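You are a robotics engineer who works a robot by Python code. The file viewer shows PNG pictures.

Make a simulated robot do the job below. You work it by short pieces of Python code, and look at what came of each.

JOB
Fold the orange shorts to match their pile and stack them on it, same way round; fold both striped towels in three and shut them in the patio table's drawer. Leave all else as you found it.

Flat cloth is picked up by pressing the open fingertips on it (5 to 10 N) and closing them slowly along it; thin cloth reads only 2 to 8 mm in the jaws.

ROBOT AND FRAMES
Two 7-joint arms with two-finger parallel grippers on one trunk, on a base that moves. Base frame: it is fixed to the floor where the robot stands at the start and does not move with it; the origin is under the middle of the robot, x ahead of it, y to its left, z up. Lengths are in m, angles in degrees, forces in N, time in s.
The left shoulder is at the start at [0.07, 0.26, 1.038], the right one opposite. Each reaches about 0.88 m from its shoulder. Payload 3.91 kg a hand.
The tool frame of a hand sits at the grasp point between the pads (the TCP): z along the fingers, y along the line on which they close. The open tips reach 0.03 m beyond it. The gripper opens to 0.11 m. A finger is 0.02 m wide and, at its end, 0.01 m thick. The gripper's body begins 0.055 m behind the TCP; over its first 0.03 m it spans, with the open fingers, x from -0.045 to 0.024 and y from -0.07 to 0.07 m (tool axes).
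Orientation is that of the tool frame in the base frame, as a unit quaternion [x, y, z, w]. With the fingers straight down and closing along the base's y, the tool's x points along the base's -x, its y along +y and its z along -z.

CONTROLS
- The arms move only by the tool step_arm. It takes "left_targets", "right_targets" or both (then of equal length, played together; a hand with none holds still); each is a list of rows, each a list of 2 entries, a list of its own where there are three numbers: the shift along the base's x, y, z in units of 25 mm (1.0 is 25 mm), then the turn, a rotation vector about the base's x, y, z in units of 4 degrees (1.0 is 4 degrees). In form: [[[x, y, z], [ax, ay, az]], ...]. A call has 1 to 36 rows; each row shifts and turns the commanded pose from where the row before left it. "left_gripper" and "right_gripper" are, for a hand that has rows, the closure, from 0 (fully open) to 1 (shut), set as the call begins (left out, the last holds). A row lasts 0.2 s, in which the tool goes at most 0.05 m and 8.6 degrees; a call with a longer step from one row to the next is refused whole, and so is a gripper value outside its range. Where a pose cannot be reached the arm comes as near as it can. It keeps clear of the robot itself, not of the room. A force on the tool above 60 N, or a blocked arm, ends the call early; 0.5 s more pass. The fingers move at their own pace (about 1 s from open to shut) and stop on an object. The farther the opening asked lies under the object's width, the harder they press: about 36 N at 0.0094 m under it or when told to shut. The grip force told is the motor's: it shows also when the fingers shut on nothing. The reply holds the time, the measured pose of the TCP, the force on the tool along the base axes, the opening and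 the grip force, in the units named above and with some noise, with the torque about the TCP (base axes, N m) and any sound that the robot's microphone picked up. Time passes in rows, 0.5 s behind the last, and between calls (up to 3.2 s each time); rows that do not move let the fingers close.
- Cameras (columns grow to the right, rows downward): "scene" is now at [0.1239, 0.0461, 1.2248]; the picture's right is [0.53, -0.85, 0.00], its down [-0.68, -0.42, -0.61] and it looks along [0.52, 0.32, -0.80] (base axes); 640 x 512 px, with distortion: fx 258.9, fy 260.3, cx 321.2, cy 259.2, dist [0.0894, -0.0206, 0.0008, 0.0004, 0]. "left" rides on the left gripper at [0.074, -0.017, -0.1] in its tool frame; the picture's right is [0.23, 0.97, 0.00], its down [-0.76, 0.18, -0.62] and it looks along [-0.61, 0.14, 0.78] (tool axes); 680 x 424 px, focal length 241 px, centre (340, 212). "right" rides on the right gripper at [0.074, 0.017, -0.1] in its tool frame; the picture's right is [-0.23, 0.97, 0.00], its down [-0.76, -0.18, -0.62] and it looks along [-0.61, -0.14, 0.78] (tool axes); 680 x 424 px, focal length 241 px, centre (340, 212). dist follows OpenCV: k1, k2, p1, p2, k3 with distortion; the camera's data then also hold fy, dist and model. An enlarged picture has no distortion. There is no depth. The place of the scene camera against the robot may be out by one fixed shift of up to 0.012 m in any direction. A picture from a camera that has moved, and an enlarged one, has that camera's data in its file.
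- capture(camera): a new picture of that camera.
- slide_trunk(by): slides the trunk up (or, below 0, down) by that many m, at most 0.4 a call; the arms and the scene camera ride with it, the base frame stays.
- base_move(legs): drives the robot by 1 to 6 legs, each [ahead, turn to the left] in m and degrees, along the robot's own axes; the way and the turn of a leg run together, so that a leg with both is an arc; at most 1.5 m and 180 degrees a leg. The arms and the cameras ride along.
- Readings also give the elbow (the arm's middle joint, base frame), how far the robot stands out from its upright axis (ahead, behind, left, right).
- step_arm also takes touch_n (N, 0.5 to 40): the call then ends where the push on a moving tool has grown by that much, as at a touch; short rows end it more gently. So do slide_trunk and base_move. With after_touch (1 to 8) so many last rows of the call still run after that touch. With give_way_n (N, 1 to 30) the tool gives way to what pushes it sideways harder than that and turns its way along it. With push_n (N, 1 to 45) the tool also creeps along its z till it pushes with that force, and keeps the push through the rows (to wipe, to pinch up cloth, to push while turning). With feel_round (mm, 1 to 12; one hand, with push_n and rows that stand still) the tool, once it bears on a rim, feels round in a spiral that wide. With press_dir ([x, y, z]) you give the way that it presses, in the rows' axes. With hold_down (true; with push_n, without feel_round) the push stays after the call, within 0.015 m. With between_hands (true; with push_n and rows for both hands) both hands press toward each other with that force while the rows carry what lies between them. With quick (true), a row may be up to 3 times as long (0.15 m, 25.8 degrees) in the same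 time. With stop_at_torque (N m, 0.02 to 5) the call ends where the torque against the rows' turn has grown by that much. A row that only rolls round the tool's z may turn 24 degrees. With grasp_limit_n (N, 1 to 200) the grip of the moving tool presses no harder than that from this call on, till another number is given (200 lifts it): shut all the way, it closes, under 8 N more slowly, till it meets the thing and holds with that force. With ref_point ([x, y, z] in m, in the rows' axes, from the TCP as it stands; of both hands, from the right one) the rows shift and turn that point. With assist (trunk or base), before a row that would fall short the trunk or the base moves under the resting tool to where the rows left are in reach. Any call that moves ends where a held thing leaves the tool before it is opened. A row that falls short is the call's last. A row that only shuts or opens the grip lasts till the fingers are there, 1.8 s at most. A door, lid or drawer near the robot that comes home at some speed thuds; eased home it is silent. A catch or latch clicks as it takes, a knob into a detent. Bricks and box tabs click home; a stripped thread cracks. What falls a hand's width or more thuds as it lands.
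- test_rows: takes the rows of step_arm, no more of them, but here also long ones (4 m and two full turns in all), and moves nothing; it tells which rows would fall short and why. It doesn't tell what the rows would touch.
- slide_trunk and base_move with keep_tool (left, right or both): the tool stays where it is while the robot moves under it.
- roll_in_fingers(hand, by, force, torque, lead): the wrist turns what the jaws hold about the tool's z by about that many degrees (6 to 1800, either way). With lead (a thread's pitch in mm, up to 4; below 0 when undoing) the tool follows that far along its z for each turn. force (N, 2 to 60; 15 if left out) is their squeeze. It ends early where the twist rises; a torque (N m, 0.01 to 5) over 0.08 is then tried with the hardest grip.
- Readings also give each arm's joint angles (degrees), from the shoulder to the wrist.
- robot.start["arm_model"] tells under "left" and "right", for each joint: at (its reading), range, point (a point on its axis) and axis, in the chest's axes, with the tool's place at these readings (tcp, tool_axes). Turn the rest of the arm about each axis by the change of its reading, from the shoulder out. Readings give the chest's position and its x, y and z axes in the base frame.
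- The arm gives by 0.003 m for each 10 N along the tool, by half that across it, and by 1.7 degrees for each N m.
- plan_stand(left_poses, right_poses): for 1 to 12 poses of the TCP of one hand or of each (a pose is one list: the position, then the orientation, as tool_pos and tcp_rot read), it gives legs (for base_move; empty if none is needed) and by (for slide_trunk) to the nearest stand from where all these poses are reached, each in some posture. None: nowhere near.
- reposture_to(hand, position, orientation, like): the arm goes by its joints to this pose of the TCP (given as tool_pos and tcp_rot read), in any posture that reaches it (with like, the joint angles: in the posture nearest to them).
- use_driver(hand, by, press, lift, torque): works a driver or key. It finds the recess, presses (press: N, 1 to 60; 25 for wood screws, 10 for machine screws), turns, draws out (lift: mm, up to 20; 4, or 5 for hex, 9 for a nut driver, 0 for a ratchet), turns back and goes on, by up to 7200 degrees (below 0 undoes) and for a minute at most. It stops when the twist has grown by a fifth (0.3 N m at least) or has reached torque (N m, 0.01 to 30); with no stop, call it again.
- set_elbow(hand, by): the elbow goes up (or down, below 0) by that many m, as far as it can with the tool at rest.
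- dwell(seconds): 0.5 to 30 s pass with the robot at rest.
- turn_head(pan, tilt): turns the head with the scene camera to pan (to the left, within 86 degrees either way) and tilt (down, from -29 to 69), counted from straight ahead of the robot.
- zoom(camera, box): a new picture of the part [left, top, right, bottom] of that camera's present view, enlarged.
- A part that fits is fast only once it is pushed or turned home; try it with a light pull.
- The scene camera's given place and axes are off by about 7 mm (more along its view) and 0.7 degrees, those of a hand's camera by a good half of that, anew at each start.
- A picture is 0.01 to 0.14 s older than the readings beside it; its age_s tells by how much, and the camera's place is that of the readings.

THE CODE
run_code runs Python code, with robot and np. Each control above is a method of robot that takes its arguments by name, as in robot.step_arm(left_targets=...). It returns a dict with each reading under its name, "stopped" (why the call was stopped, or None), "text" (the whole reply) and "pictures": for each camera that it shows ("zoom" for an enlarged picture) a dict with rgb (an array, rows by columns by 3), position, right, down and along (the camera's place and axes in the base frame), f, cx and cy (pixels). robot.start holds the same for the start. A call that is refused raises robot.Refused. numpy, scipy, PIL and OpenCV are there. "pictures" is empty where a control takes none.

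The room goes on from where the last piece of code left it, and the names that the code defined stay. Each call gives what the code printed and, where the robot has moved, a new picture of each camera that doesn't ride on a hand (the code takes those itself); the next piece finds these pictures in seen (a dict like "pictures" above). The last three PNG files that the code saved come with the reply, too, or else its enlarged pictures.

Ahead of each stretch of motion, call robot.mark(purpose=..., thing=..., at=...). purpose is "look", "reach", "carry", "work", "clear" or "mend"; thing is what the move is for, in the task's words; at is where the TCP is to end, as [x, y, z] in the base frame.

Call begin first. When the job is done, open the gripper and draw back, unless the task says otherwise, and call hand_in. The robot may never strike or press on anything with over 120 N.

Request:
begin()

```text
The code runs in /workdir/runs/start0.
clock: 0.0
left_tool_pos: [0.4697, 0.4251, 0.9163]
left_tcp_rot: [-0.001, 1.0, 0.0, 0.001]
left_force: [0.0, 0.0, 0.0]
left_ft_torque: [0.0, 0.0, 0.0]
left_opening: 0.11
left_finger_force: 0.1
left_joint angles: [-37.0, 132.8, 34.8, 109.3, -68.1, 27.2, 140.6]
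left_elbow: [0.253, 0.526, 1.238]
right_tool_pos: [0.4559, 0.0286, 0.8891]
right_tcp_rot: [0.0, 1.0, 0.0, 0.0]
right_force: [0.0, 0.0, 0.0]
right_ft_torque: [0.0, 0.0, 0.0]
right_opening: 0.11
right_finger_force: 0.1
right_joint angles: [136.0, -12.0, -131.5, 101.1, -31.2, 35.5, -154.9]
right_elbow: [0.339, -0.159, 1.286]
trunk travel left (down, up): [-0.548, 0.392]
robot x, y, heading: [0.0011, 0.005, -0.1]
stands out: [0.52, 0.28, 0.61, 0.33]
chest position: [0.0001, 0.0003, 1.0377]
chest axes: [[1.0, 0.0, -0.0002], [0.0, 1.0, -0.0002], [0.0002, 0.0002, 1.0]]
head pan, tilt: [31.8, 52.6]
at 0 s; pictures: scene
```

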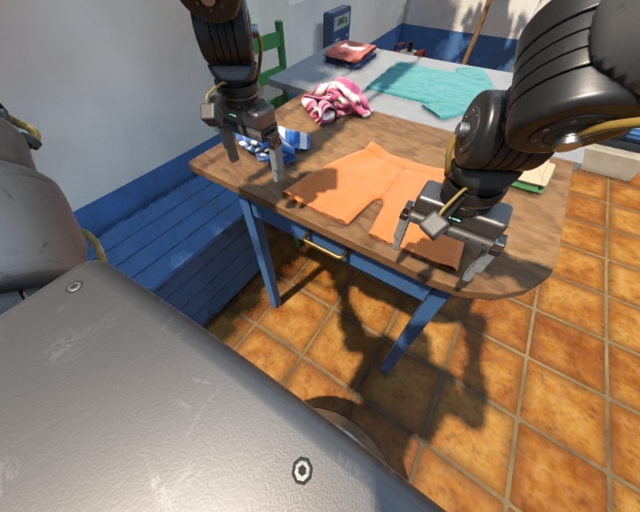

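```python
from PIL import Image
import cv2
print(robot.start.keys())
print(robot.start['arm_model'])
def save(p,name,scale=1):
    im=Image.fromarray(np.asarray(p['rgb']).astype(np.uint8))
    if scale!=1: im=im.resize((int(im.width*scale),int(im.height*scale)),Image.LANCZOS)
    im.save(name)
def cam(p): return {k:v for k,v in p.items() if k!='rgb'}
s0=robot.capture(camera='scene')['pictures']['scene']; print(cam(s0))
l0=robot.capture(camera='left')['pictures']['left']; print(cam(l0))
r0=robot.capture(camera='right')['pictures']['right']; print(cam(r0))
save(s0,'s0.png',2);save(l0,'l0.png',2);save(r0,'r0.png',2)
```

```text
dict_keys(['stopped', 'text', 'clock', 'left_tool_pos', 'left_tcp_rot', 'left_force', 'left_ft_torque', 'left_opening', 'left_finger_force', 'left_joint angles', 'left_elbow', 'right_tool_pos', 'right_tcp_rot', 'right_force', 'right_ft_torque', 'right_opening', 'right_finger_force', 'right_joint angles', 'right_elbow', 'trunk travel left (down, up)', 'robot x, y, heading', 'stands out', 'chest position', 'chest axes', 'head pan, tilt', 'pictures', 'arm_model'])
{'left': {'at': [-37.03, 132.76, 34.77, 109.29, -68.08, 27.2, 140.62], 'range': [[-66.0, 170.0], [-23.0, 147.0], [-147.0, 147.0], [2.0, 144.0], [-84.0, 84.0], [-115.0, 115.0], [-172.0, 172.0]], 'point': [[0.0698, 0.1875, 0.0001], [0.0698, 0.2599, 0.0001], [0.1162, 0.3432, 0.0617], [0.2527, 0.5257, 0.2004], [0.4415, 0.4021, 0.1379], [0.469, 0.4246, 0.069], [0.4691, 0.4246, 0.014]], 'axis': [[0.0, -1.0, -0.0002], [0.7984, 0.0001, -0.6021], [-0.4088, -0.734, -0.5423], [0.0922, 0.558, -0.8247], [-0.6859, -0.5649, -0.4588], [-0.6353, 0.7723, -0.0012], [-0.0022, -0.0003, 1.0]], 'slides': [False, False, False, False, False, False, False], 'tcp': [0.4694, 0.4247, -0.121], 'tool_axes': [[-1.0, -0.001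, -0.0022], [-0.001, 1.0, 0.0003], [0.0022, 0.0003, -1.0]]}, 'right': {'at': [135.95, -11.97, -131.48, 101.1, -31.2, 35.48, -154.94], 'range': [[-66.0, 170.0], [-23.0, 147.0], [-147.0, 147.0], [2.0, 144.0], [-84.0, 84.0], [-115.0, 115.0], [-172.0, 172.0]], 'point': [[0.0698, -0.188, 0.0], [0.0698, -0.2604, 0.0], [0.147, -0.2369, 0.0799], [0.3386, -0.1592, 0.2484], [0.4149, 0.0091, 0.1047], [0.4557, 0.0282, 0.0416], [0.4556, 0.0282, -0.0134]], 'axis': [[0.0, -1.0, -0.0002], [0.7189, 0.0002, -0.6951], [0.68, 0.2073, 0.7033], [-0.6341, 0.6478, 0.4222], [0.7382, 0.3445, 0.58], [-0.4231, 0.9061, 0.0003], [-0.0005, 0.0001, -1.0]], 'slides': [False, False, False, False, False, False, False], 'tcp': [0.4556, 0.0282, -0.1484], 'tool_axes': [[-1.0, 0.0006, 0.0005], [0.0006, 1.0, 0.0001], [-0.0005, 0.0001, -1.0]]}}
{'position': array([0.1239, 0.0461, 1.2248]), 'right': array([ 5.272e-01, -8.497e-01,  1.000e-04]), 'down': array([-0.6755, -0.4192, -0.6066]), 'along': array([ 0.5155,  0.3197, -0.795 ]), 'f': 258.9, 'cx': 321.2, 'cy': 259.2, 'fy': 260.3, 'dist': array([ 0.0894, -0.0206,  0.0008,  0.0004,  0.    ]), 'model': 'radial', 'age_s': 0.024}
{'position': array([0.3957, 0.4075, 1.0164]), 'right': array([-0.2274,  0.9738, -0.0012]), 'down': array([0.7609, 0.1784, 0.6239]), 'along': array([ 0.6077,  0.141 , -0.7815]), 'f': 241.1, 'cx': 340.0, 'cy': 212.0, 'age_s': 0.048}
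{'position': array([0.3824, 0.0469, 0.9896]), 'right': array([ 0.2286,  0.9735, -0.0016]), 'down': array([ 0.7622, -0.178 ,  0.6224]), 'along': array([ 0.6056, -0.1435, -0.7828]), 'f': 241.1, 'cx': 340.0, 'cy': 212.0, 'age_s': 0.025}
at 0 s; pictures: s0.png, l0.png, r0.png
```

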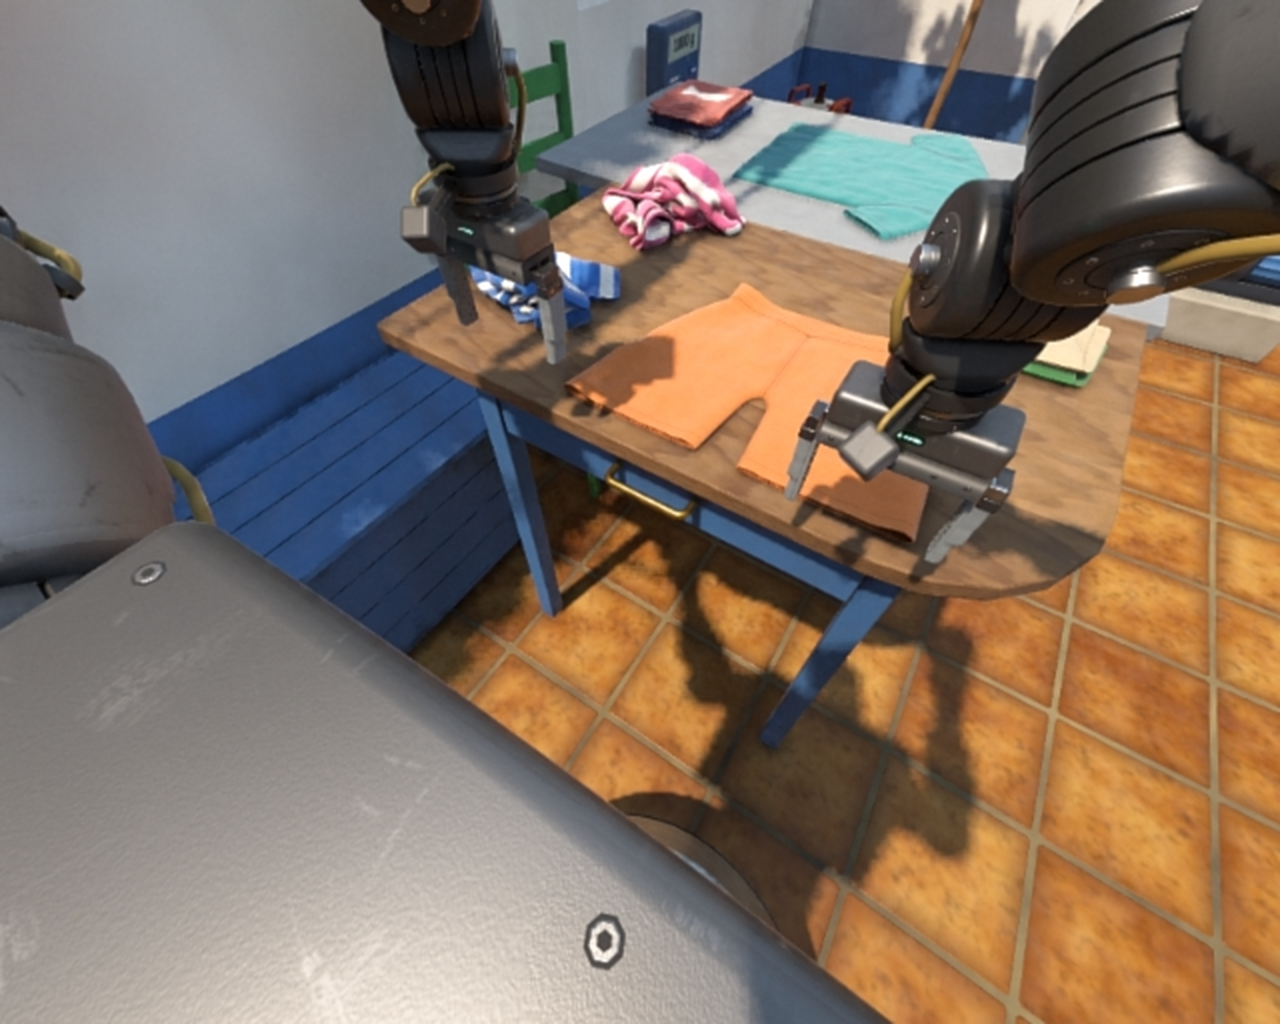

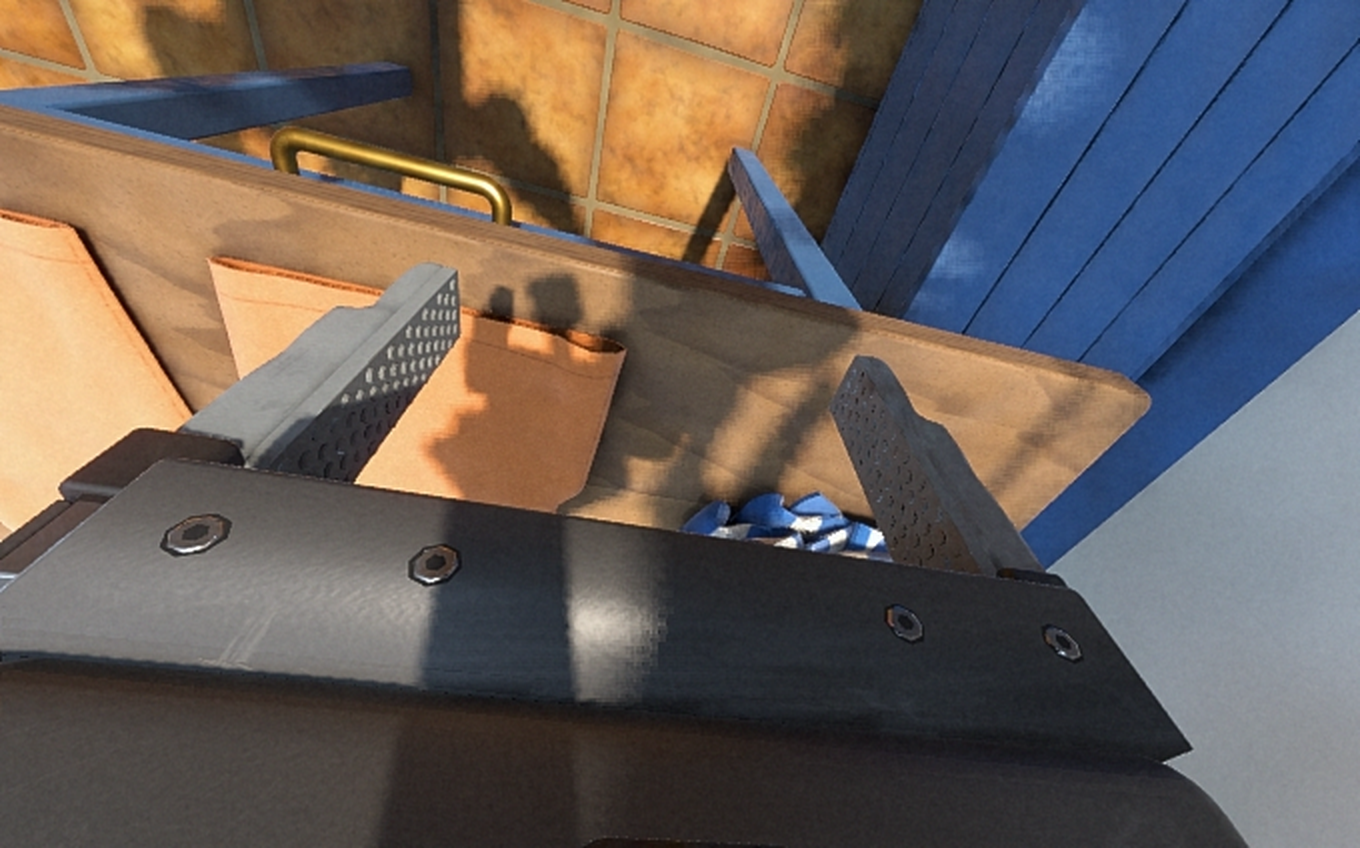

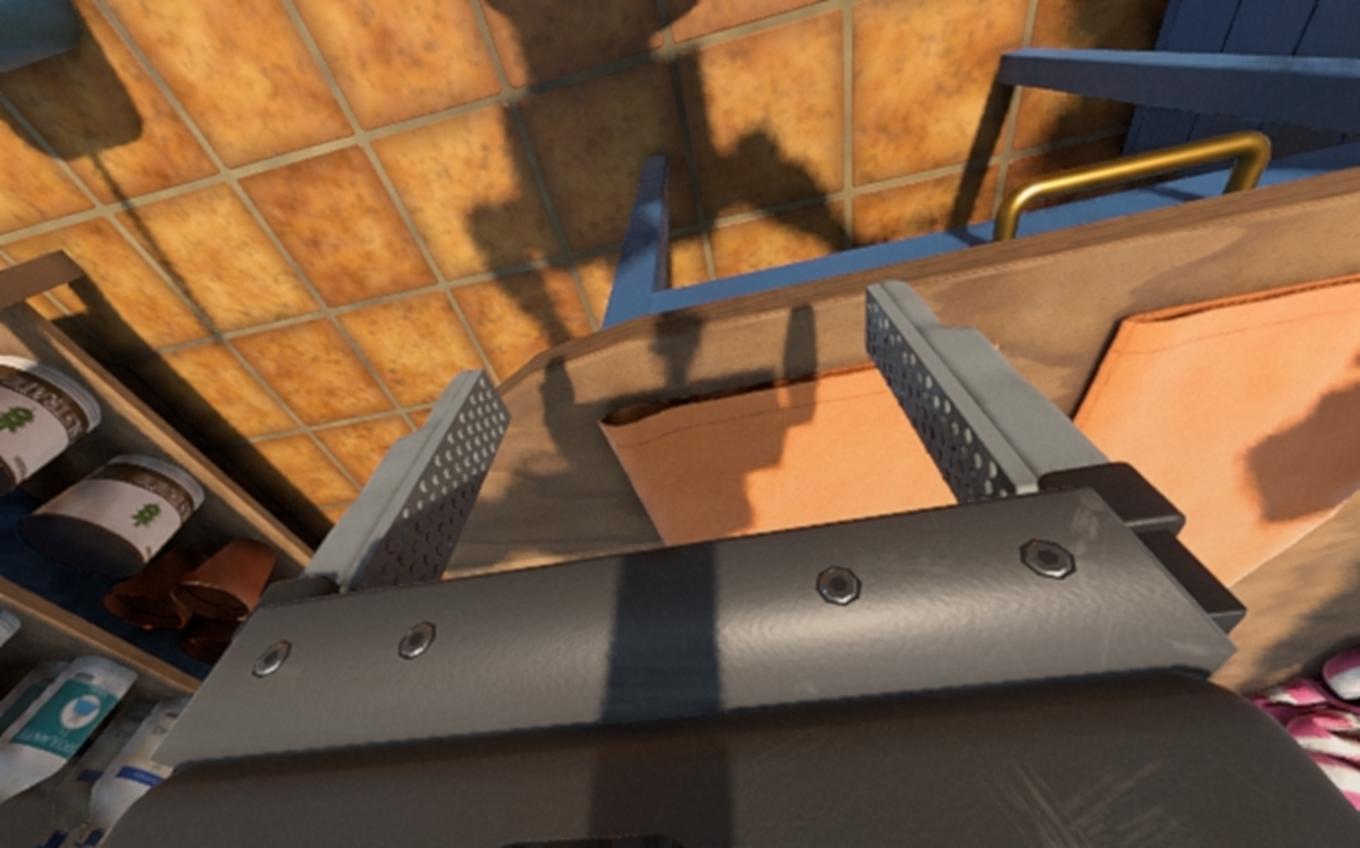

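```python
z1=robot.zoom(camera='scene',box=[480,130,600,226])['pictures']['zoom']; print(cam(z1), z1['rgb'].shape)
z2=robot.zoom(camera='scene',box=[300,20,400,100])['pictures']['zoom']
z3=robot.zoom(camera='scene',box=[180,60,400,236])['pictures']['zoom']
save(z1,'z1.png',1.5);save(z2,'z2.png',1.5);save(z3,'z3.png',1.5)
```

```text
{'position': array([0.1239, 0.0461, 1.2248]), 'right': array([ 5.272e-01, -8.497e-01,  1.000e-04]), 'down': array([-0.6755, -0.4192, -0.6066]), 'along': array([ 0.5155,  0.3197, -0.795 ]), 'f': 1438.2, 'cx': -825.5, 'cy': 684.3, 'age_s': 0.024} (512, 640, 3)
at 0 s; pictures: z1.png, z2.png, z3.png
```

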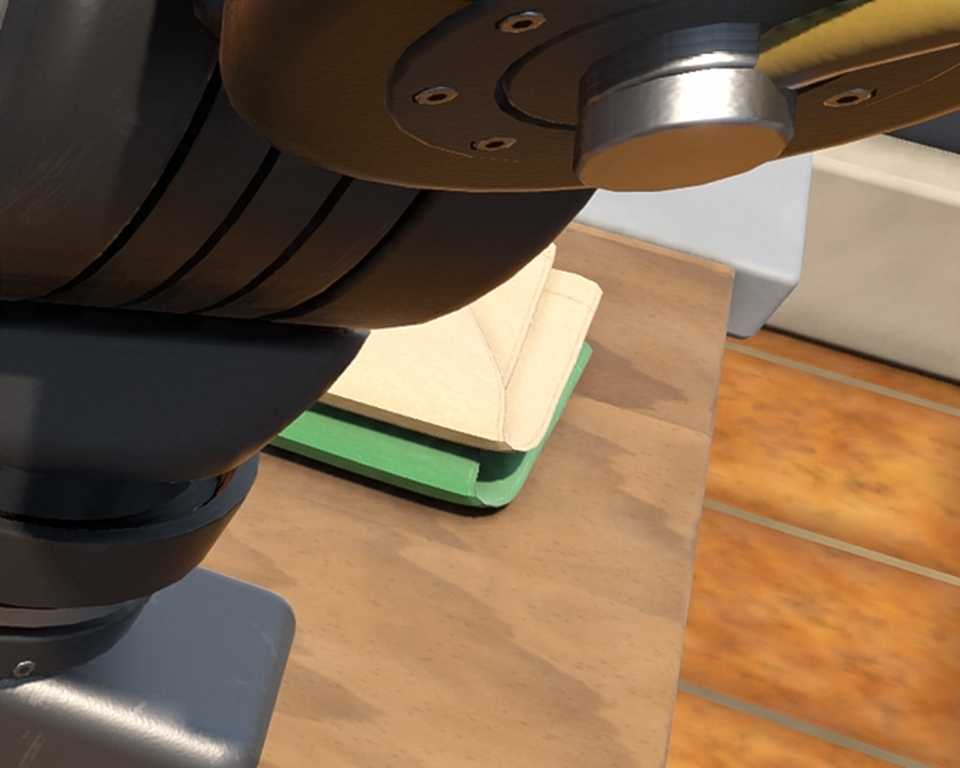

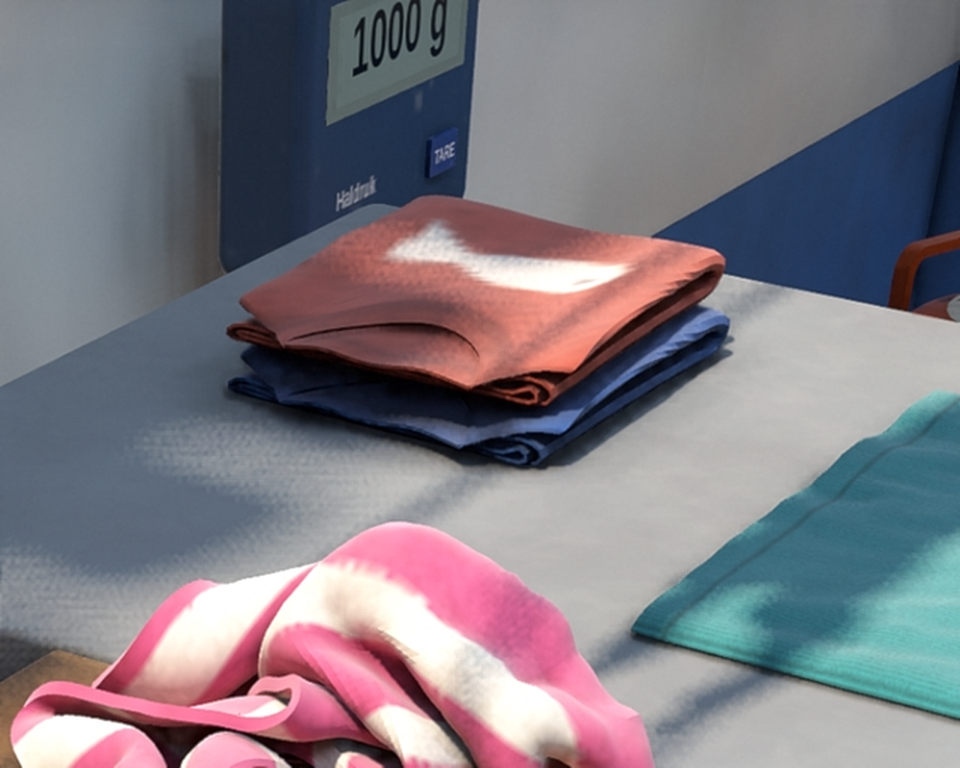

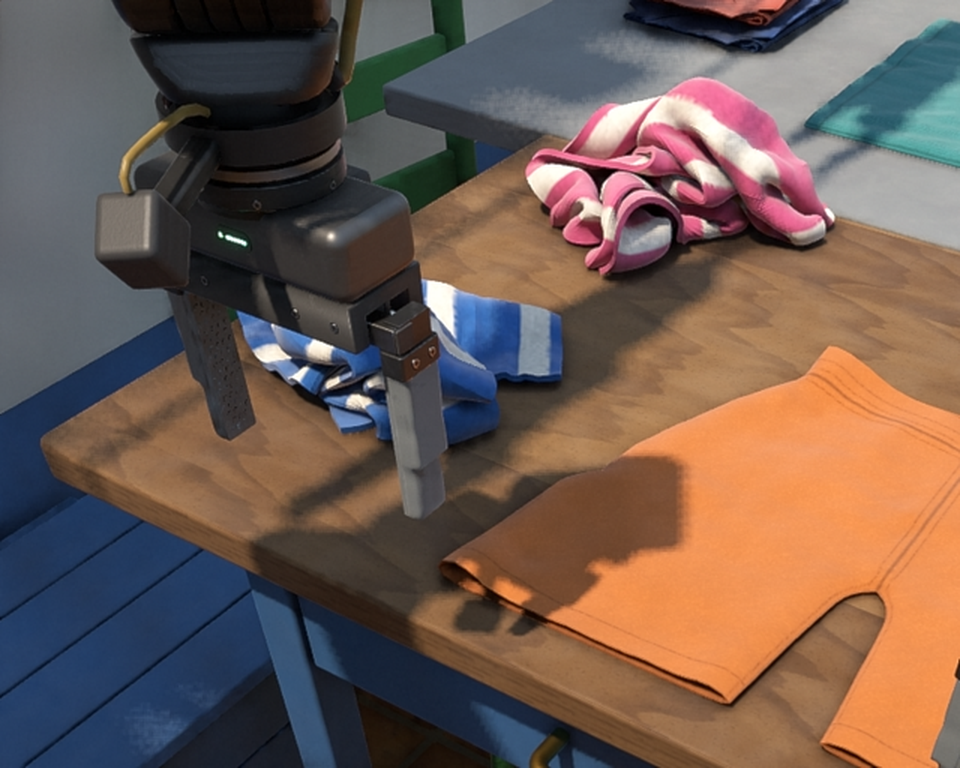

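```python
def ray(p,u,v):
    f=p['f']; fy=p.get('fy',f) or f
    if p.get('dist') is not None and np.any(np.asarray(p['dist'])!=0):
        K=np.array([[f,0,p['cx']],[0,fy,p['cy']],[0,0,1.]])
        xy=cv2.undistortPointsIter(np.array([[[u,v]]],float),K,np.asarray(p['dist'],float),None,None,(3,50,1e-9))[0,0]
    else: xy=((u-p['cx'])/f,(v-p['cy'])/fy)
    d=np.asarray(p['right'])*xy[0]+np.asarray(p['down'])*xy[1]+np.asarray(p['along'])
    return np.asarray(p['position'],float),d/np.linalg.norm(d)
def onz(p,u,v,z):
    o,d=ray(p,u,v); return o+d*(z-o[2])/d[2]
def proj(p,P):
    P=np.asarray(P,float).reshape(-1,3)-np.asarray(p['position'])
    x=P@p['right'];y=P@p['down'];z=P@p['along']
    x=x/z;y=y/z
    f=p['f']; fy=p.get('fy',f) or f
    if p.get('dist') is not None:
        k1,k2,p1,p2,k3=p['dist'];r2=x*x+y*y
        c=1+k1*r2+k2*r2**2+k3*r2**3
        x,y=x*c+2*p1*x*y+p2*(r2+2*x*x), y*c+p1*(r2+2*y*y)+2*p2*x*y
    return np.stack([x*f+p['cx'],y*fy+p['cy']],1)
def tri(obs):
    A=np.zeros((3,3));b=np.zeros(3);R=[]
    for p,u,v in obs:
        o,d=ray(p,u,v);M=np.eye(3)-np.outer(d,d);A+=M;b+=M@o;R.append((o,M))
    X=np.linalg.solve(A,b)
    return X,[round(float(np.linalg.norm(M@(X-o))),4) for o,M in R]
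np.set_printoptions(precision=4,suppress=True)
h=lambda p,u,v,s=2:(p,(u+.5)/s-.5,(v+.5)/s-.5)
print(tri([h(s0,567,385),h(l0,626,347)]))
print(tri([h(s0,695,448),h(l0,208,259),h(r0,1122,320)]))
print(tri([h(l0,208,259),h(r0,1122,320)]))
print(tri([h(s0,915,541),h(r0,600,421)]))
print('handle',tri([h(l0,285,137),h(r0,1012,200),h(s0,680,516)]))
print('handle',tri([h(l0,497,190),h(r0,1258,143),h(s0,611,478)]))
print('leg',tri([h(l0,405,80),h(r0,656,157),h(s0,770,745)]))
print('leg',tri([h(l0,738,150),h(r0,1003,68),h(s0,551,614)]))
```

```text
(array([0.5213, 0.407 , 0.805 ]), [0.0028, 0.0028])
(array([0.5202, 0.2167, 0.7968]), [0.0042, 0.0018, 0.0037])
(array([0.5211, 0.2136, 0.7952]), [0.0011, 0.0011])
(array([ 0.5117, -0.023 ,  0.8069]), [0.0011, 0.0011])
handle (array([0.4855, 0.2088, 0.7132]), [0.002, 0.0052, 0.0063])
handle (array([0.4871, 0.3196, 0.7148]), [0.0012, 0.0022, 0.0029])
leg (array([ 0.5389, -0.0317,  0.0148]), [0.0153, 0.009, 0.0087])
leg (array([0.5247, 0.5485, 0.0322]), [0.0064, 0.012, 0.0165])
at 0 s; pictures: none, as the robot has not moved
```

```python
from PIL import ImageDraw
def ortho(ps,z,x0=0.4,x1=1.2,y0=-0.35,y1=0.85,res=1000,name=None,grid=0.05,pts=None):
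    if isinstance(ps,dict): ps=[ps]
    W=int((y1-y0)*res);H=int((x1-x0)*res)
    yy,xx=np.meshgrid(y1-(np.arange(W)+.5)/res,x1-(np.arange(H)+.5)/res)
    P=np.stack([xx,yy,np.full_like(xx,z)],-1).reshape(-1,3)
    out=np.zeros((H,W,3),np.uint8)
    for p in ps:
        uv=proj(p,P).reshape(H,W,2).astype(np.float32)
        rgb=np.asarray(p['rgb']).astype(np.uint8)
        front=((P-p['position'])@p['along']).reshape(H,W)>0.02
        im=cv2.remap(rgb,uv[...,0],uv[...,1],cv2.INTER_CUBIC)
        m=front&(uv[...,0]>=0)&(uv[...,0]<=rgb.shape[1]-1)&(uv[...,1]>=0)&(uv[...,1]<=rgb.shape[0]-1)
        out[m]=im[m]
    im=Image.fromarray(out)
    d=ImageDraw.Draw(im,'RGBA')
    if grid:
        for x in np.arange(np.ceil(x0/grid-1e-6)*grid,x1,grid):
            r=(x1-x)*res; d.line([(0,r),(W,r)],fill=(255,255,255,60)); d.text((2,r),f'{x:.2f}',fill=(255,255,0,255))
        for y in np.arange(np.ceil(y0/grid-1e-6)*grid,y1,grid):
            c=(y1-y)*res; d.line([(c,0),(c,H)],fill=(255,255,255,60)); d.text((c+2,2),f'{y:.2f}',fill=(255,255,0,255))
    if pts is not None:
        for q in pts:
            c=(y1-q[1])*res;r=(x1-q[0])*res; d.ellipse([c-3,r-3,c+3,r+3],outline=(255,0,0,255),width=2)
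    if name: im.save(name)
    return out
def zoom(box,camera='scene'): return robot.zoom(camera=camera,box=[int(b) for b in box])['pictures']['zoom']
def zgrid(u0,v0,u1,v1,w=120,camera='scene'):
    hh=int(w*0.8);ps=[]
    for v in range(int(v0),int(v1),hh-10):
        for u in range(int(u0),int(u1),w-10):
            uu=min(u,640-w);vv=min(v,512-hh)
            ps.append(zoom([uu,vv,uu+w,vv+hh],camera))
    return ps
zs=zgrid(180,60,600,310,160)
ortho([s0]+zs,0.797,name='o.png');
```

```text
at 0 s; pictures: o.png
```

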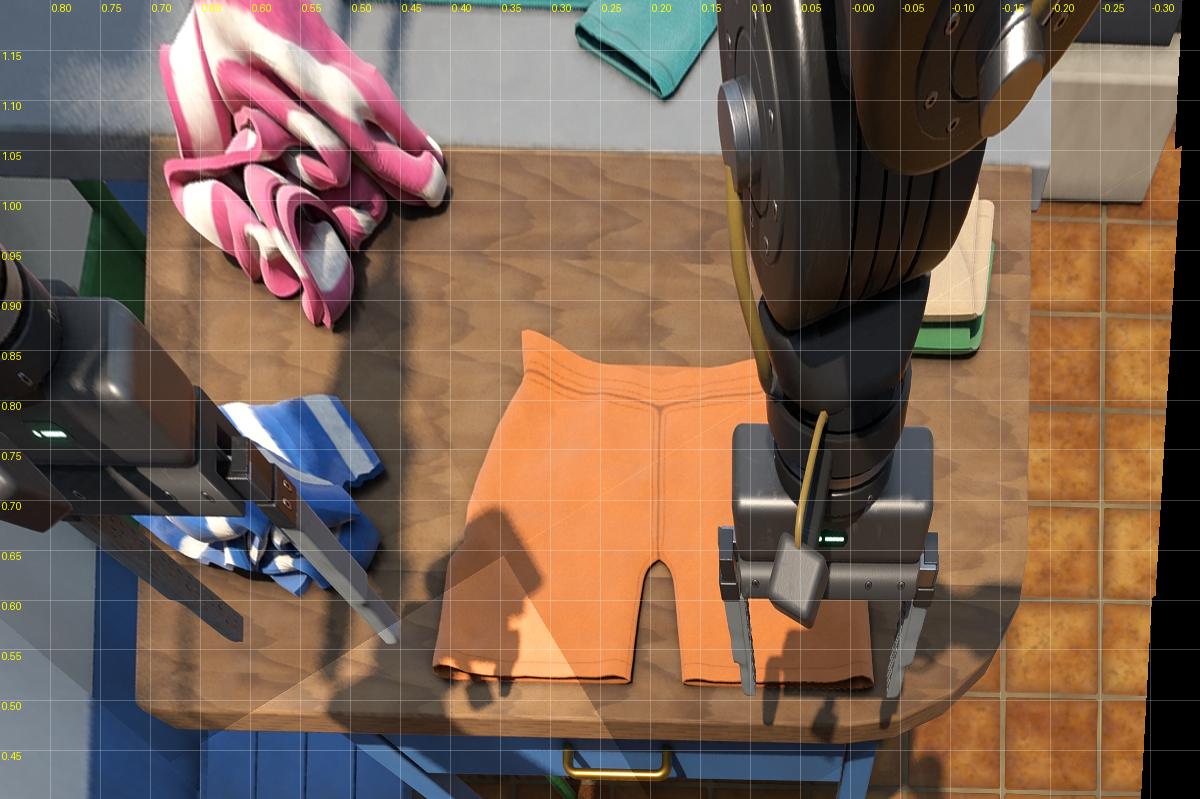

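```python
ortho([s0],0.0,x0=-0.2,x1=1.2,y0=-0.8,y1=1.2,res=500,name='o.png',grid=0.1);
z1=zoom([220,180,460,372]); save(z1,'z1.png',1.5)
down=[0,1,0,0]
for L,R in [([[0.55,0.40,0.82]+down,[0.85,0.32,0.82]+down],[[0.55,0.0,0.82]+down,[0.85,0.08,0.82]+down]),
            ([[0.55,0.40,0.82]+down,[0.92,0.55,0.85]+down],[[0.55,0.0,0.82]+down,[0.93,-0.05,0.85]+down])]:
    r=robot.plan_stand(left_poses=L,right_poses=R); print({k:v for k,v in r.items() if k in('legs','by','text')})
```

```text
{'text': 'legs: [[0.0, 36.9], [0.375, 0.0], [0.0, -36.9]]\nby: -0.3', 'legs': [[0.0, 36.9], [0.375, 0.0], [0.0, -36.9]], 'by': -0.3}
{'text': 'legs: [[0.0, 36.9], [0.375, 0.0], [0.0, -36.9]]\nby: 0.3', 'legs': [[0.0, 36.9], [0.375, 0.0], [0.0, -36.9]], 'by': 0.3}
at 0 s; pictures: scene, o.png, z1.png
```

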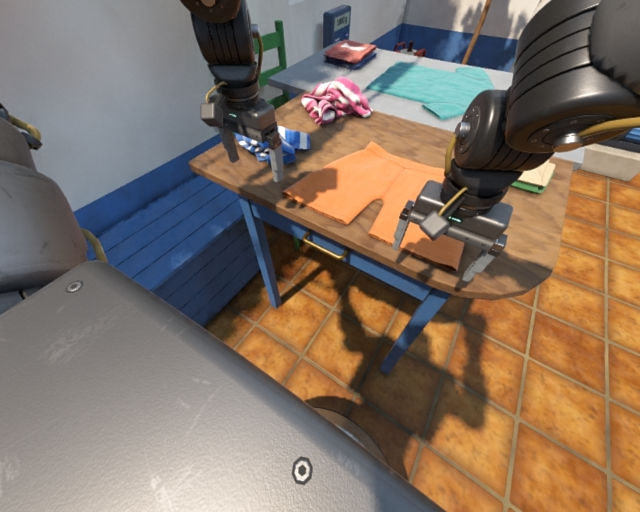

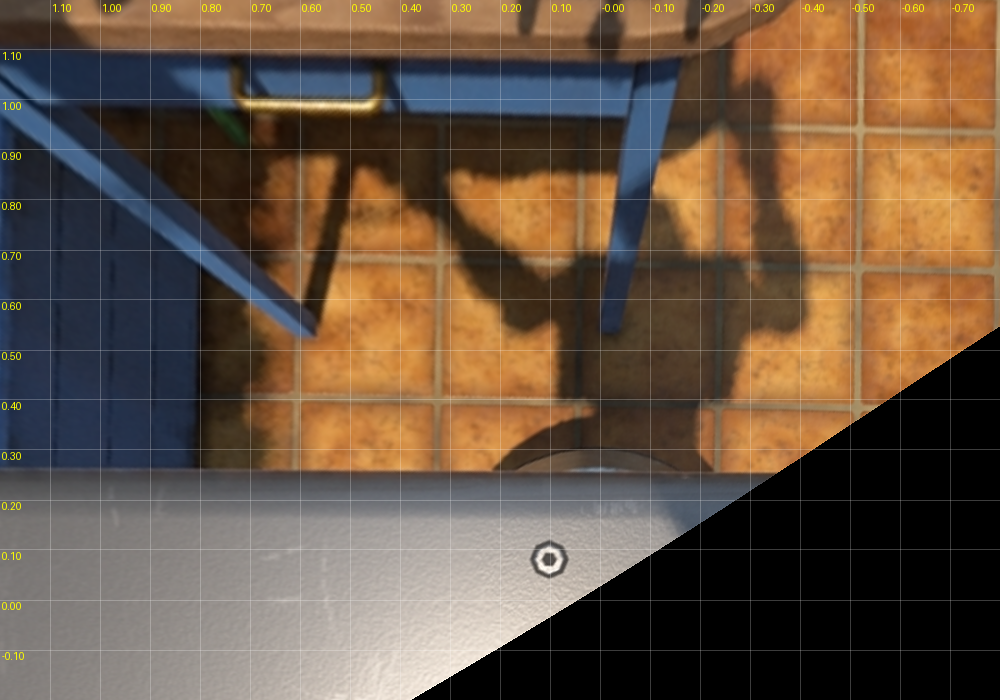

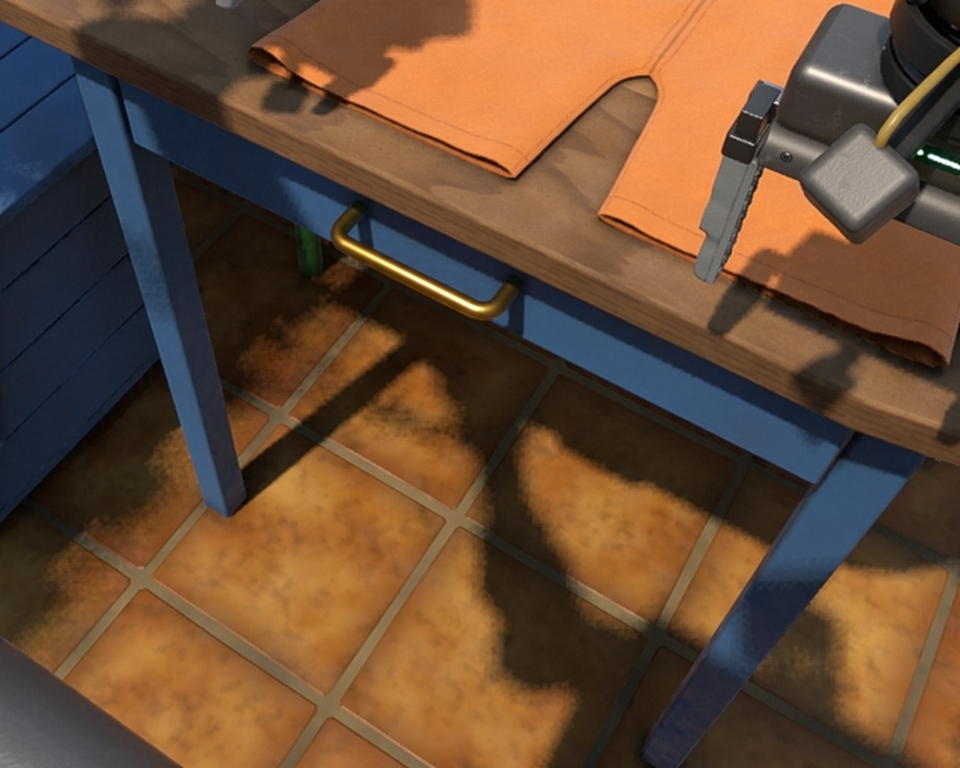

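```python
from scipy.spatial.transform import Rotation as Rot
from scipy.optimize import least_squares
AM=robot.start['arm_model']
def fk(hand,q,full=False):
    m=AM[hand];R=np.eye(3);t=np.zeros(3);pts=[]
    for i in range(7):
        a=np.array(m['axis'][i]);a=a/np.linalg.norm(a);p=np.array(m['point'][i])
        pts.append(R@p+t)
        Ri=Rot.from_rotvec(a*np.radians(q[i]-m['at'][i])).as_matrix()
        t=t+R@(p-Ri@p);R=R@Ri
    P=R@np.array(m['tcp'])+t; A=R@np.array(m['tool_axes']).T
    return (P,A,np.array(pts)) if full else (P,A)
def ik(hand,P,A,q0,margin=3,w=0.00005):
    rg=np.array(AM[hand]['range']);lo=rg[:,0]+margin;hi=rg[:,1]-margin
    q0=np.clip(q0,lo+.01,hi-.01)
    def f(q):
        p,a=fk(hand,q); return np.r_[p-P,0.2*Rot.from_matrix(A@a.T).as_rotvec(),w*(q-q0)*0.2]
    s=least_squares(f,q0,bounds=(lo,hi),x_scale=50,max_nfev=40)
    return s.x,np.linalg.norm(s.fun[:6])
def Rd(yaw=0,pitch=0,roll=0):
    # fingers down, closing along y; pitch>0: fingers point forward (+x) ; roll>0: fingers point to +y ; yaw about z first (tool), then lean in base axes
    return (Rot.from_euler('x',roll,degrees=True)*Rot.from_euler('y',-pitch,degrees=True)*Rot.from_euler('z',yaw,degrees=True)*Rot.from_quat([0,1,0,0])).as_matrix()
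print(Rd(0,30,0)[:,2],Rd(0,0,30)[:,2])
qL=np.array(AM['left']['at']);qR=np.array(AM['right']['at'])
for dz in (0,0.15,0.3):
  for hand,q0,sg in(('left',qL,1),('right',qR,-1)):
    print('trunk',dz,hand)
    for x in (0.75,0.7,0.6,0.5,0.4,0.3,0.25):
        row=[]
        for y in (0.45,0.3,0.15,0,-0.15,-0.3,-0.45):
            q,e=ik(hand,np.array([x,y,0.83-1.038-dz]),Rd(),q0); row.append(int(e*1000))
        print(x,row)
```

```text
[ 0.5    0.    -0.866] [ 0.     0.5   -0.866]
trunk 0 left
0.75 [91, 118, 174, 255, 355, 468, 589]
0.7 [59, 87, 147, 231, 334, 449, 573]
0.6 [0, 33, 101, 192, 300, 420, 547]
0.5 [0, 0, 70, 169, 280, 401, 531]
0.4 [0, 12, 75, 165, 273, 395, 525]
0.3 [0, 48, 106, 178, 281, 400, 528]
0.25 [24, 81, 127, 193, 291, 408, 535]
trunk 0 right
0.75 [278, 185, 107, 90, 113, 155, 207]
0.7 [259, 165, 85, 66, 93, 138, 192]
0.6 [229, 132, 52, 17, 54, 104, 161]
0.5 [209, 109, 24, 0, 17, 71, 130]
0.4 [202, 101, 9, 0, 0, 32, 99]
0.3 [210, 111, 22, 0, 29, 58, 106]
0.25 [219, 121, 35, 0, 60, 91, 124]
trunk 0.15 left
0.75 [148, 175, 232, 312, 409, 518, 636]
0.7 [116, 145, 205, 288, 388, 500, 620]
0.6 [57, 92, 160, 250, 355, 471, 594]
0.5 [8, 52, 128, 223, 333, 452, 578]
0.4 [0, 30, 112, 212, 323, 444, 571]
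0.3 [0, 31, 116, 216, 327, 447, 573]
0.25 [0, 53, 132, 228, 336, 454, 579]
trunk 0.15 right
0.75 [297, 201, 125, 106, 122, 159, 207]
0.7 [278, 181, 101, 81, 102, 142, 192]
0.6 [246, 148, 65, 33, 63, 108, 161]
0.5 [223, 123, 37, 0, 27, 75, 130]
0.4 [212, 108, 15, 0, 0, 44, 100]
0.3 [211, 109, 24, 0, 0, 23, 78]
0.25 [215, 116, 37, 0, 22, 47, 82]
trunk 0.3 left
0.75 [250, 273, 323, 396, 486, 589, 701]
0.7 [222, 246, 299, 375, 467, 572, 685]
0.6 [174, 202, 259, 340, 436, 544, 661]
0.5 [139, 169, 231, 316, 415, 526, 645]
0.4 [111, 153, 217, 304, 405, 517, 637]
0.3 [85, 152, 219, 305, 407, 519, 639]
0.25 [0, 0, 225, 313, 414, 526, 645]
trunk 0.3 right
0.75 [332, 234, 163, 139, 146, 174, 172]
0.7 [312, 213, 137, 114, 126, 159, 203]
0.6 [278, 178, 94, 68, 87, 126, 175]
0.5 [253, 152, 66, 25, 52, 95, 147]
0.4 [237, 133, 43, 0, 21, 66, 120]
0.3 [230, 123, 25, 0, 0, 42, 97]
0.25 [229, 121, 19, 0, 0, 31, 87]
at 0 s; pictures: none, as the robot has not moved
```

```python
import time
def rotm(a,th):
    K=np.array([[0,-a[2],a[1]],[a[2],0,-a[0]],[-a[1],a[0],0]]);return np.eye(3)+np.sin(th)*K+(1-np.cos(th))*K@K
MM={k:dict(ax=np.array(v['axis'])/np.linalg.norm(v['axis'],axis=1)[:,None],p=np.array(v['point']),at=np.array(v['at']),tcp=np.array(v['tcp']),A=np.array(v['tool_axes']).T,rg=np.array(v['range'])) for k,v in AM.items()}
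def fkj(hand,q):
    m=MM[hand];R=np.eye(3);t=np.zeros(3);pts=[];axs=[]
    for i in range(7):
        pts.append(R@m['p'][i]+t);axs.append(R@m['ax'][i])
        Ri=rotm(m['ax'][i],np.radians(q[i]-m['at'][i]));t=t+R@(m['p'][i]-Ri@m['p'][i]);R=R@Ri
    P=R@m['tcp']+t;A=R@m['A'];pts=np.array(pts);axs=np.array(axs)
    J=np.vstack([np.cross(axs,P-pts).T,0.2*axs.T])
    return P,A,J,pts
def ik(hand,P,A,q0,margin=3,it=60):
    m=MM[hand];lo=m['rg'][:,0]+margin;hi=m['rg'][:,1]-margin;q=np.clip(q0,lo,hi).astype(float)
    for k in range(it):
        p,a,J,_=fkj(hand,q);e=np.r_[P-p,0.2*cv2.Rodrigues(A@a.T)[0].ravel()]
        if np.linalg.norm(e)<3e-4:break
        free=np.ones(7,bool)
        for _ in range(3):
            Jf=J*free;dq=np.degrees(Jf.T@np.linalg.solve(Jf@Jf.T+0.0006*np.eye(6),e))
            bad=((q<=lo+1e-6)&(dq<0))|((q>=hi-1e-6)&(dq>0))
            if not bad.any():break
            free&=~bad
        dq*=min(1,15/(np.abs(dq).max()+1e-9));q=np.clip(q+dq,lo,hi)
    return q,np.linalg.norm(e)
rng=np.random.default_rng(0)
def ikall(hand,P,A,n=20):
    m=MM[hand];out=[]
    for k in range(n):
        q,e=ik(hand,P,A,rng.uniform(m['rg'][:,0],m['rg'][:,1]))
        if e<1e-3: out.append(q)
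    return out
t=time.time()
for P in ([0.45,0.15,-0.25],[0.45,0.15,-0.4],[0.55,0.3,-0.25],[0.4,0.0,-0.25],[0.3,0.2,-0.25]):
    print(P)
    for q in sorted(ikall('left',np.array(P),Rd(),30),key=lambda q:q[0]): print('  ',q.round(0),fkj('left',q)[3][3].round(2))
print(time.time()-t)
print(robot.test_rows(left_targets=[[[0,-4,0],[0,0,0]]]*4)['text'])
print(robot.test_rows(right_targets=[[[0,-4,0],[0,0,0]]]*4)['text'])
```

```text
[0.45, 0.15, -0.25]
[0.45, 0.15, -0.4]
[0.55, 0.3, -0.25]
   [ 100.   37. -105.   94.  -81.    7.  146.] [0.39 0.47 0.05]
   [ 100.   37. -105.   94.  -81.    7.  146.] [0.39 0.47 0.05]
   [ 100.   37. -105.   94.  -81.    7.  146.] [0.39 0.47 0.05]
   [ 110.   34. -123.   97.  -67.   14.  151.] [0.38 0.45 0.1 ]
   [ 116.  -20.  136.   99.   51.   19. -165.] [0.41 0.15 0.14]
   [ 116.  -20.  136.   99.   51.   19. -165.] [0.41 0.15 0.14]
[0.4, 0.0, -0.25]
   [ 100.   -0.  -98.  112.  -79.    6. -158.] [0.44 0.23 0.06]
   [ 101.   -0. -100.  112.  -77.    6. -158.] [0.44 0.23 0.07]
   [ 129.  -16. -137.  115.  -24.   15. -147.] [0.36 0.14 0.21]
   [ 130.  -17. -139.  115.  -22.   16. -147.] [0.36 0.13 0.21]
[0.3, 0.2, -0.25]
2.071533679962158
left hand would fall short: row 3, 4 (row 3: joint 2, 5, 7 at its end (1 is at the shoulder); short by 0.098 m and 0.0 degrees; the last pose is in reach with the trunk moved by -0.25 m; with assist the robot looks for a place from which the rows are in reach)
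right hand would fall short: row 3, 4 (row 3: joint 3, 7 at its end (1 is at the shoulder); short by 0.093 m and 0.0 degrees; another posture of the arm reaches the last pose; with assist the robot looks for a place from which the rows are in reach)
at 0 s; pictures: scene
```

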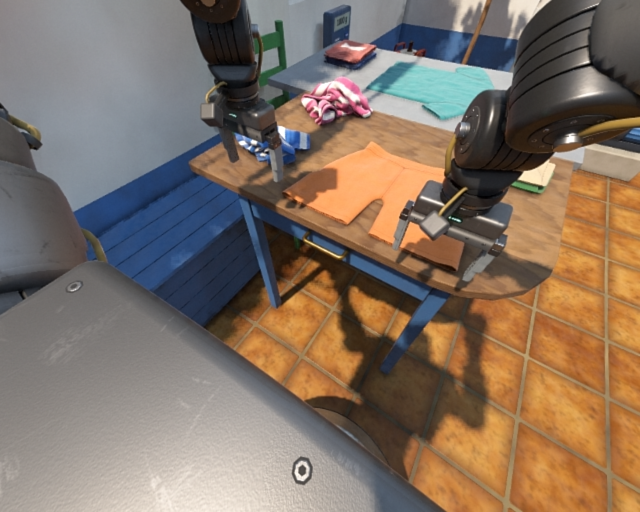

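```python
def fkA(hand,q): 
    P,A,J,pts=fkj(hand,q); return P.round(3),A[:,2].round(2),A[:,0].round(2),pts[3].round(2)
for hand in('left','right'):
    print(fkA(hand,np.zeros(7)));print(fkA(hand,np.array([0,0,0,90,0,0,0.])));print(fkA(hand,np.array([30,20,0,60,0,-90,0.])));print(fkA(hand,np.array([30,20,0,60,0,90,0.])))
for P in ([0.45,0.15,-0.3],[0.45,0.15,-0.45],[0.3,0.1,-0.45],[0.62,0.3,-0.35]):
  for yaw in (180,):
    print(P,yaw)
    for q in sorted(ikall('left',np.array(P),Rd(yaw),30),key=lambda q:q[0])[::2]: print('  ',q.round(0),fkj('left',q)[3][3].round(2))
```

```text
(array([ 0.07 ,  0.26 , -0.878]), array([ 0.,  0., -1.]), array([-1.,  0., -0.]), array([ 0.1 ,  0.26, -0.38]))
(array([ 0.6  ,  0.26 , -0.409]), array([ 1., -0.,  0.]), array([ 0.,  0., -1.]), array([ 0.1 ,  0.26, -0.38]))
(array([ 0.574,  0.508, -0.495]), array([-0.03,  0.3 , -0.95]), array([-0.98, -0.17, -0.03]), array([ 0.27,  0.39, -0.29]))
(array([ 0.584,  0.395, -0.132]), array([ 0.03, -0.3 ,  0.95]), array([0.98, 0.17, 0.03]), array([ 0.27,  0.39, -0.29]))
(array([ 0.07 , -0.26 , -0.878]), array([ 0.,  0., -1.]), array([-1.,  0., -0.]), array([ 0.1 , -0.26, -0.38]))
(array([ 0.601, -0.26 , -0.409]), array([ 1., -0.,  0.]), array([ 0.,  0., -1.]), array([ 0.1 , -0.26, -0.38]))
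(array([ 0.574, -0.508, -0.495]), array([-0.03, -0.3 , -0.95]), array([-0.98,  0.17, -0.03]), array([ 0.27, -0.39, -0.29]))
(array([ 0.584, -0.396, -0.133]), array([0.03, 0.3 , 0.95]), array([ 0.98, -0.17,  0.03]), array([ 0.27, -0.39, -0.29]))
[0.45, 0.15, -0.3] 180
   [  92.   23. -100.  115.  -81.   -3.    2.] [0.43 0.38 0.01]
   [  92.   23. -100.  115.  -80.   -2.    2.] [0.43 0.38 0.01]
   [  94.   23. -103.  115.  -78.   -2.    2.] [0.43 0.38 0.02]
[0.45, 0.15, -0.45] 180
   [ 67.  22. -93.  98. -81. -23. -16.] [ 0.4   0.37 -0.14]
   [  93.    9. -141.  103.  -40.   -7.   -1.] [ 0.45  0.3  -0.  ]
[0.3, 0.1, -0.45] 180
   [  69.   10. -110.  122.  -81.  -30.   23.] [ 0.42  0.3  -0.15]
   [  69.   10. -111.  122.  -80.  -30.   23.] [ 0.42  0.3  -0.14]
[0.62, 0.3, -0.35] 180
   [ 83.  28. -94.  62. -81.  -2. -55.] [ 0.42  0.41 -0.05]
   [  86.   28. -102.   65.  -76.    3.  -52.] [ 0.42  0.41 -0.03]
   [  89.   27. -109.   66.  -72.    7.  -50.] [ 0.42  0.41 -0.02]
   [ 102.   20. -144.   74.  -44.   23.  -31.] [0.43 0.37 0.05]
   [ 102.   20. -144.   74.  -44.   23.  -31.] [0.43 0.37 0.05]
   [102. -11. 144.  75.  42.  24.  22.] [0.44 0.2  0.06]
at 0 s; pictures: none, as the robot has not moved
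```

```python
qn=np.array([30,15,0,60,0,-80,0.])
for dz in (0.2,0.3,0.38):
  for pitch in (0,20,35):
    print('trunk',dz,'pitch',pitch, ' y=0.6..-0.3')
    for x in (0.8,0.75,0.7,0.65,0.6,0.5,0.4,0.3,0.2):
        row=[]
        for y in (0.6,0.45,0.3,0.15,0,-0.15,-0.3):
            q,e=ik('left',np.array([x,y,0.83-1.038-dz]),Rd(0,pitch),qn); el=fkj('left',q)[3][3]
            row.append('  --  ' if e>1e-3 else f'{el[2]+1.038+dz:5.2f} ')
        print(f'{x:.2f}',''.join(row))
```

```text
trunk 0.2 pitch 0  y=0.6..-0.3
0.80   --    --    --    --    --    --    --  
0.75   --    --    --    --    --    --    --  
0.70   --    --   1.03  1.05   --    --    --  
0.65   --   1.01  0.97  0.98  1.04   --    --  
0.60  1.04  0.96  0.94  0.94  0.98   --    --  
0.50  0.95   --    --    --    --    --    --  
0.40   --    --    --    --    --    --    --  
0.30   --    --    --    --    --    --    --  
0.20   --    --    --    --    --    --    --  
trunk 0.2 pitch 20  y=0.6..-0.3
0.80   --    --    --    --    --    --    --  
0.75   --   1.07  1.01  1.02   --    --    --  
0.70   --   0.99  0.96  0.97  1.02   --    --  
0.65  1.02  0.95  0.93  0.93  0.97   --    --  
0.60  0.97  0.92  0.90  0.91  0.94   --    --  
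0.50  0.93  0.89  0.87  0.88  0.90  0.96   --  
0.40  0.91  0.88  0.86  0.86  0.88  0.93   --  
0.30   --    --    --   0.87   --   0.91   --  
0.20   --    --    --    --    --    --    --  
trunk 0.2 pitch 35  y=0.6..-0.3
0.80   --    --   1.02  1.04   --    --    --  
0.75   --   1.00  0.96  0.97  1.04   --    --  
0.70  1.03  0.95  0.93  0.93  0.98   --    --  
0.65  0.98  0.93  0.90  0.91  0.95   --    --  
0.60  0.95  0.91  0.88  0.89  0.93  0.99   --  
0.50  0.94  0.92  0.87  0.89  0.93  0.96   --  
0.40  0.96  0.91  0.88  0.90  0.92  0.95   --  
0.30   --   0.88   --   0.87   --   0.93   --  
0.20   --    --    --    --    --    --    --  
trunk 0.3 pitch 0  y=0.6..-0.3
0.80   --    --    --    --    --    --    --  
0.75   --    --    --    --    --    --    --  
0.70   --    --    --    --    --    --    --  
0.65   --   1.14  1.08  1.09   --    --    --  
0.60   --   1.06  1.03  1.04  1.09   --    --  
0.50  1.05  0.99  0.98  0.98  1.01   --    --  
0.40  1.00  0.97  0.96  0.96  0.98   --    --  
0.30  0.97  0.96  0.97  0.96  0.96  0.99   --  
0.20  0.96  0.97  1.00  0.99  0.96  0.98   --  
trunk 0.3 pitch 20  y=0.6..-0.3
0.80   --    --    --    --    --    --    --  
0.75   --    --    --    --    --    --    --  
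0.70   --   1.11  1.06  1.07   --    --    --  
0.65   --   1.05  1.02  1.03  1.08   --    --  
0.60  1.08  1.01  0.99  1.00  1.03   --    --  
0.50  1.01  0.98  0.96  0.97  0.99  1.05   --  
0.40  0.99  0.98  0.96  0.97  0.98  1.01   --  
0.30  0.99  0.98  0.99  1.00  0.98  1.00   --  
0.20  1.00  0.97  1.06  1.00  0.97  0.99   --  
trunk 0.3 pitch 35  y=0.6..-0.3
0.80   --    --    --    --    --    --    --  
0.75   --    --   1.08  1.09   --    --    --  
0.70   --   1.06  1.02  1.03  1.10   --    --  
0.65  1.10  1.02  0.99  1.00  1.04   --    --  
0.60  1.05  0.99  0.98  0.98  1.01   --    --  
0.50  1.01  0.98  0.96  0.97  1.00  1.04   --  
0.40  1.01  1.02  0.97  0.98  1.03  1.03   --  
0.30  1.05  0.97  1.00  0.98  1.05  1.03   --  
0.20  1.05  0.99  1.07  1.08  1.01  1.02   --  
trunk 0.38 pitch 0  y=0.6..-0.3
0.80   --    --    --    --    --    --    --  
0.75   --    --    --    --    --    --    --  
0.70   --    --    --    --    --    --    --  
0.65   --    --    --    --    --    --    --  
0.60   --   1.18  1.12  1.13   --    --    --  
0.50  1.15  1.08  1.06  1.06  1.10   --    --  
0.40  1.08  1.05  1.04  1.04  1.06   --    --  
0.30  1.05  1.04  1.05  1.04  1.04  1.08   --  
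0.20  1.04  1.05  1.08  1.06  1.04  1.06   --  
trunk 0.38 pitch 20  y=0.6..-0.3
0.80   --    --    --    --    --    --    --  
0.75   --    --    --    --    --    --    --  
0.70   --    --    --    --    --    --    --  
0.65   --   1.16  1.11  1.12   --    --    --  
0.60   --   1.10  1.08  1.08  1.13   --    --  
0.50  1.10  1.05  1.04  1.05  1.07   --    --  
0.40  1.06  1.04  1.04  1.04  1.05  1.09   --  
0.30  1.05  1.05  1.06  1.06  1.05  1.07   --  
0.20  1.06  1.05  1.10  1.07  1.07  1.07   --  
trunk 0.38 pitch 35  y=0.6..-0.3
0.80   --    --    --    --    --    --    --  
0.75   --    --    --    --    --    --    --  
0.70   --    --   1.13  1.15   --    --    --  
0.65   --   1.11  1.08  1.09  1.18   --    --  
0.60   --   1.08  1.06  1.06  1.10   --    --  
0.50  1.09  1.05  1.04  1.04  1.06   --    --  
0.40  1.06  1.04  1.05  1.04  1.05  1.09   --  
0.30  1.05  1.04  1.08  1.06  1.04  1.08   --  
0.20  1.06  1.06  1.12  1.11  1.05  1.08   --
at 0 s; pictures: none, as the robot has not moved
```

```python
for hand,q0,P in(('left',qL,[0.42,0.28,1.0-1.338]),('right',qR,[0.42,-0.25,1.0-1.338])):
    q,e=ik(hand,np.array(P),Rd(0,25),qn);print(hand,q.round(0),e)
    for s in np.linspace(0,1,9):
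        p,A,J,pts=fkj(hand,q0+(q-q0)*s);print('  ',(p+[0,0,1.338]).round(2),A[:,2].round(2),(pts[3]+[0,0,1.338]).round(2))
```

```text
left [   2.   -7.   11.  137.   -6. -112.   -7.] 0.0037881237673102214
   [0.47 0.42 1.22] [ 0.  0. -1.] [0.25 0.53 1.54]
   [0.49 0.48 1.19] [ 0.33 -0.09 -0.94] [0.19 0.6  1.47]
   [0.5  0.51 1.17] [ 0.61 -0.09 -0.79] [0.12 0.63 1.38]
   [0.5  0.53 1.15] [ 0.8   0.01 -0.6 ] [0.08 0.64 1.28]
   [0.5  0.54 1.12] [ 0.87  0.18 -0.46] [0.05 0.6  1.17]
   [0.48 0.53 1.08] [ 0.82  0.35 -0.45] [0.04 0.54 1.08]
   [0.46 0.48 1.03] [ 0.7   0.42 -0.58] [0.05 0.44 1.01]
   [0.44 0.4  1.  ] [ 0.57  0.3  -0.77] [0.08 0.34 0.97]
   [0.42 0.28 1.  ] [ 0.44  0.   -0.9 ] [0.11 0.22 0.96]
right [   1.   -8.    6.  137.  -11. -112.    2.] 0.003587980916288078
   [0.46 0.03 1.19] [-0.  0. -1.] [ 0.34 -0.16  1.59]
   [0.35 0.15 1.15] [-0.17  0.37 -0.92] [ 0.4  -0.16  1.5 ]
   [0.26 0.25 1.2 ] [-0.3   0.72 -0.62] [ 0.43 -0.16  1.41]
   [0.24 0.29 1.31] [-0.24  0.95 -0.19] [ 0.44 -0.16  1.31]
   [0.32 0.26 1.4 ] [0.08 0.98 0.16] [ 0.42 -0.17  1.22]
   [0.44 0.16 1.41] [0.53 0.82 0.22] [ 0.37 -0.18  1.13]
   [0.54 0.03 1.31] [ 0.85  0.52 -0.06] [ 0.3  -0.19  1.05]
   [ 0.54 -0.12  1.15] [ 0.82  0.22 -0.52] [ 0.21 -0.2   0.99]
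   [ 0.42 -0.25  1.  ] [ 0.44  0.   -0.9 ] [ 0.11 -0.21  0.96]
at 0 s; pictures: none, as the robot has not moved
```

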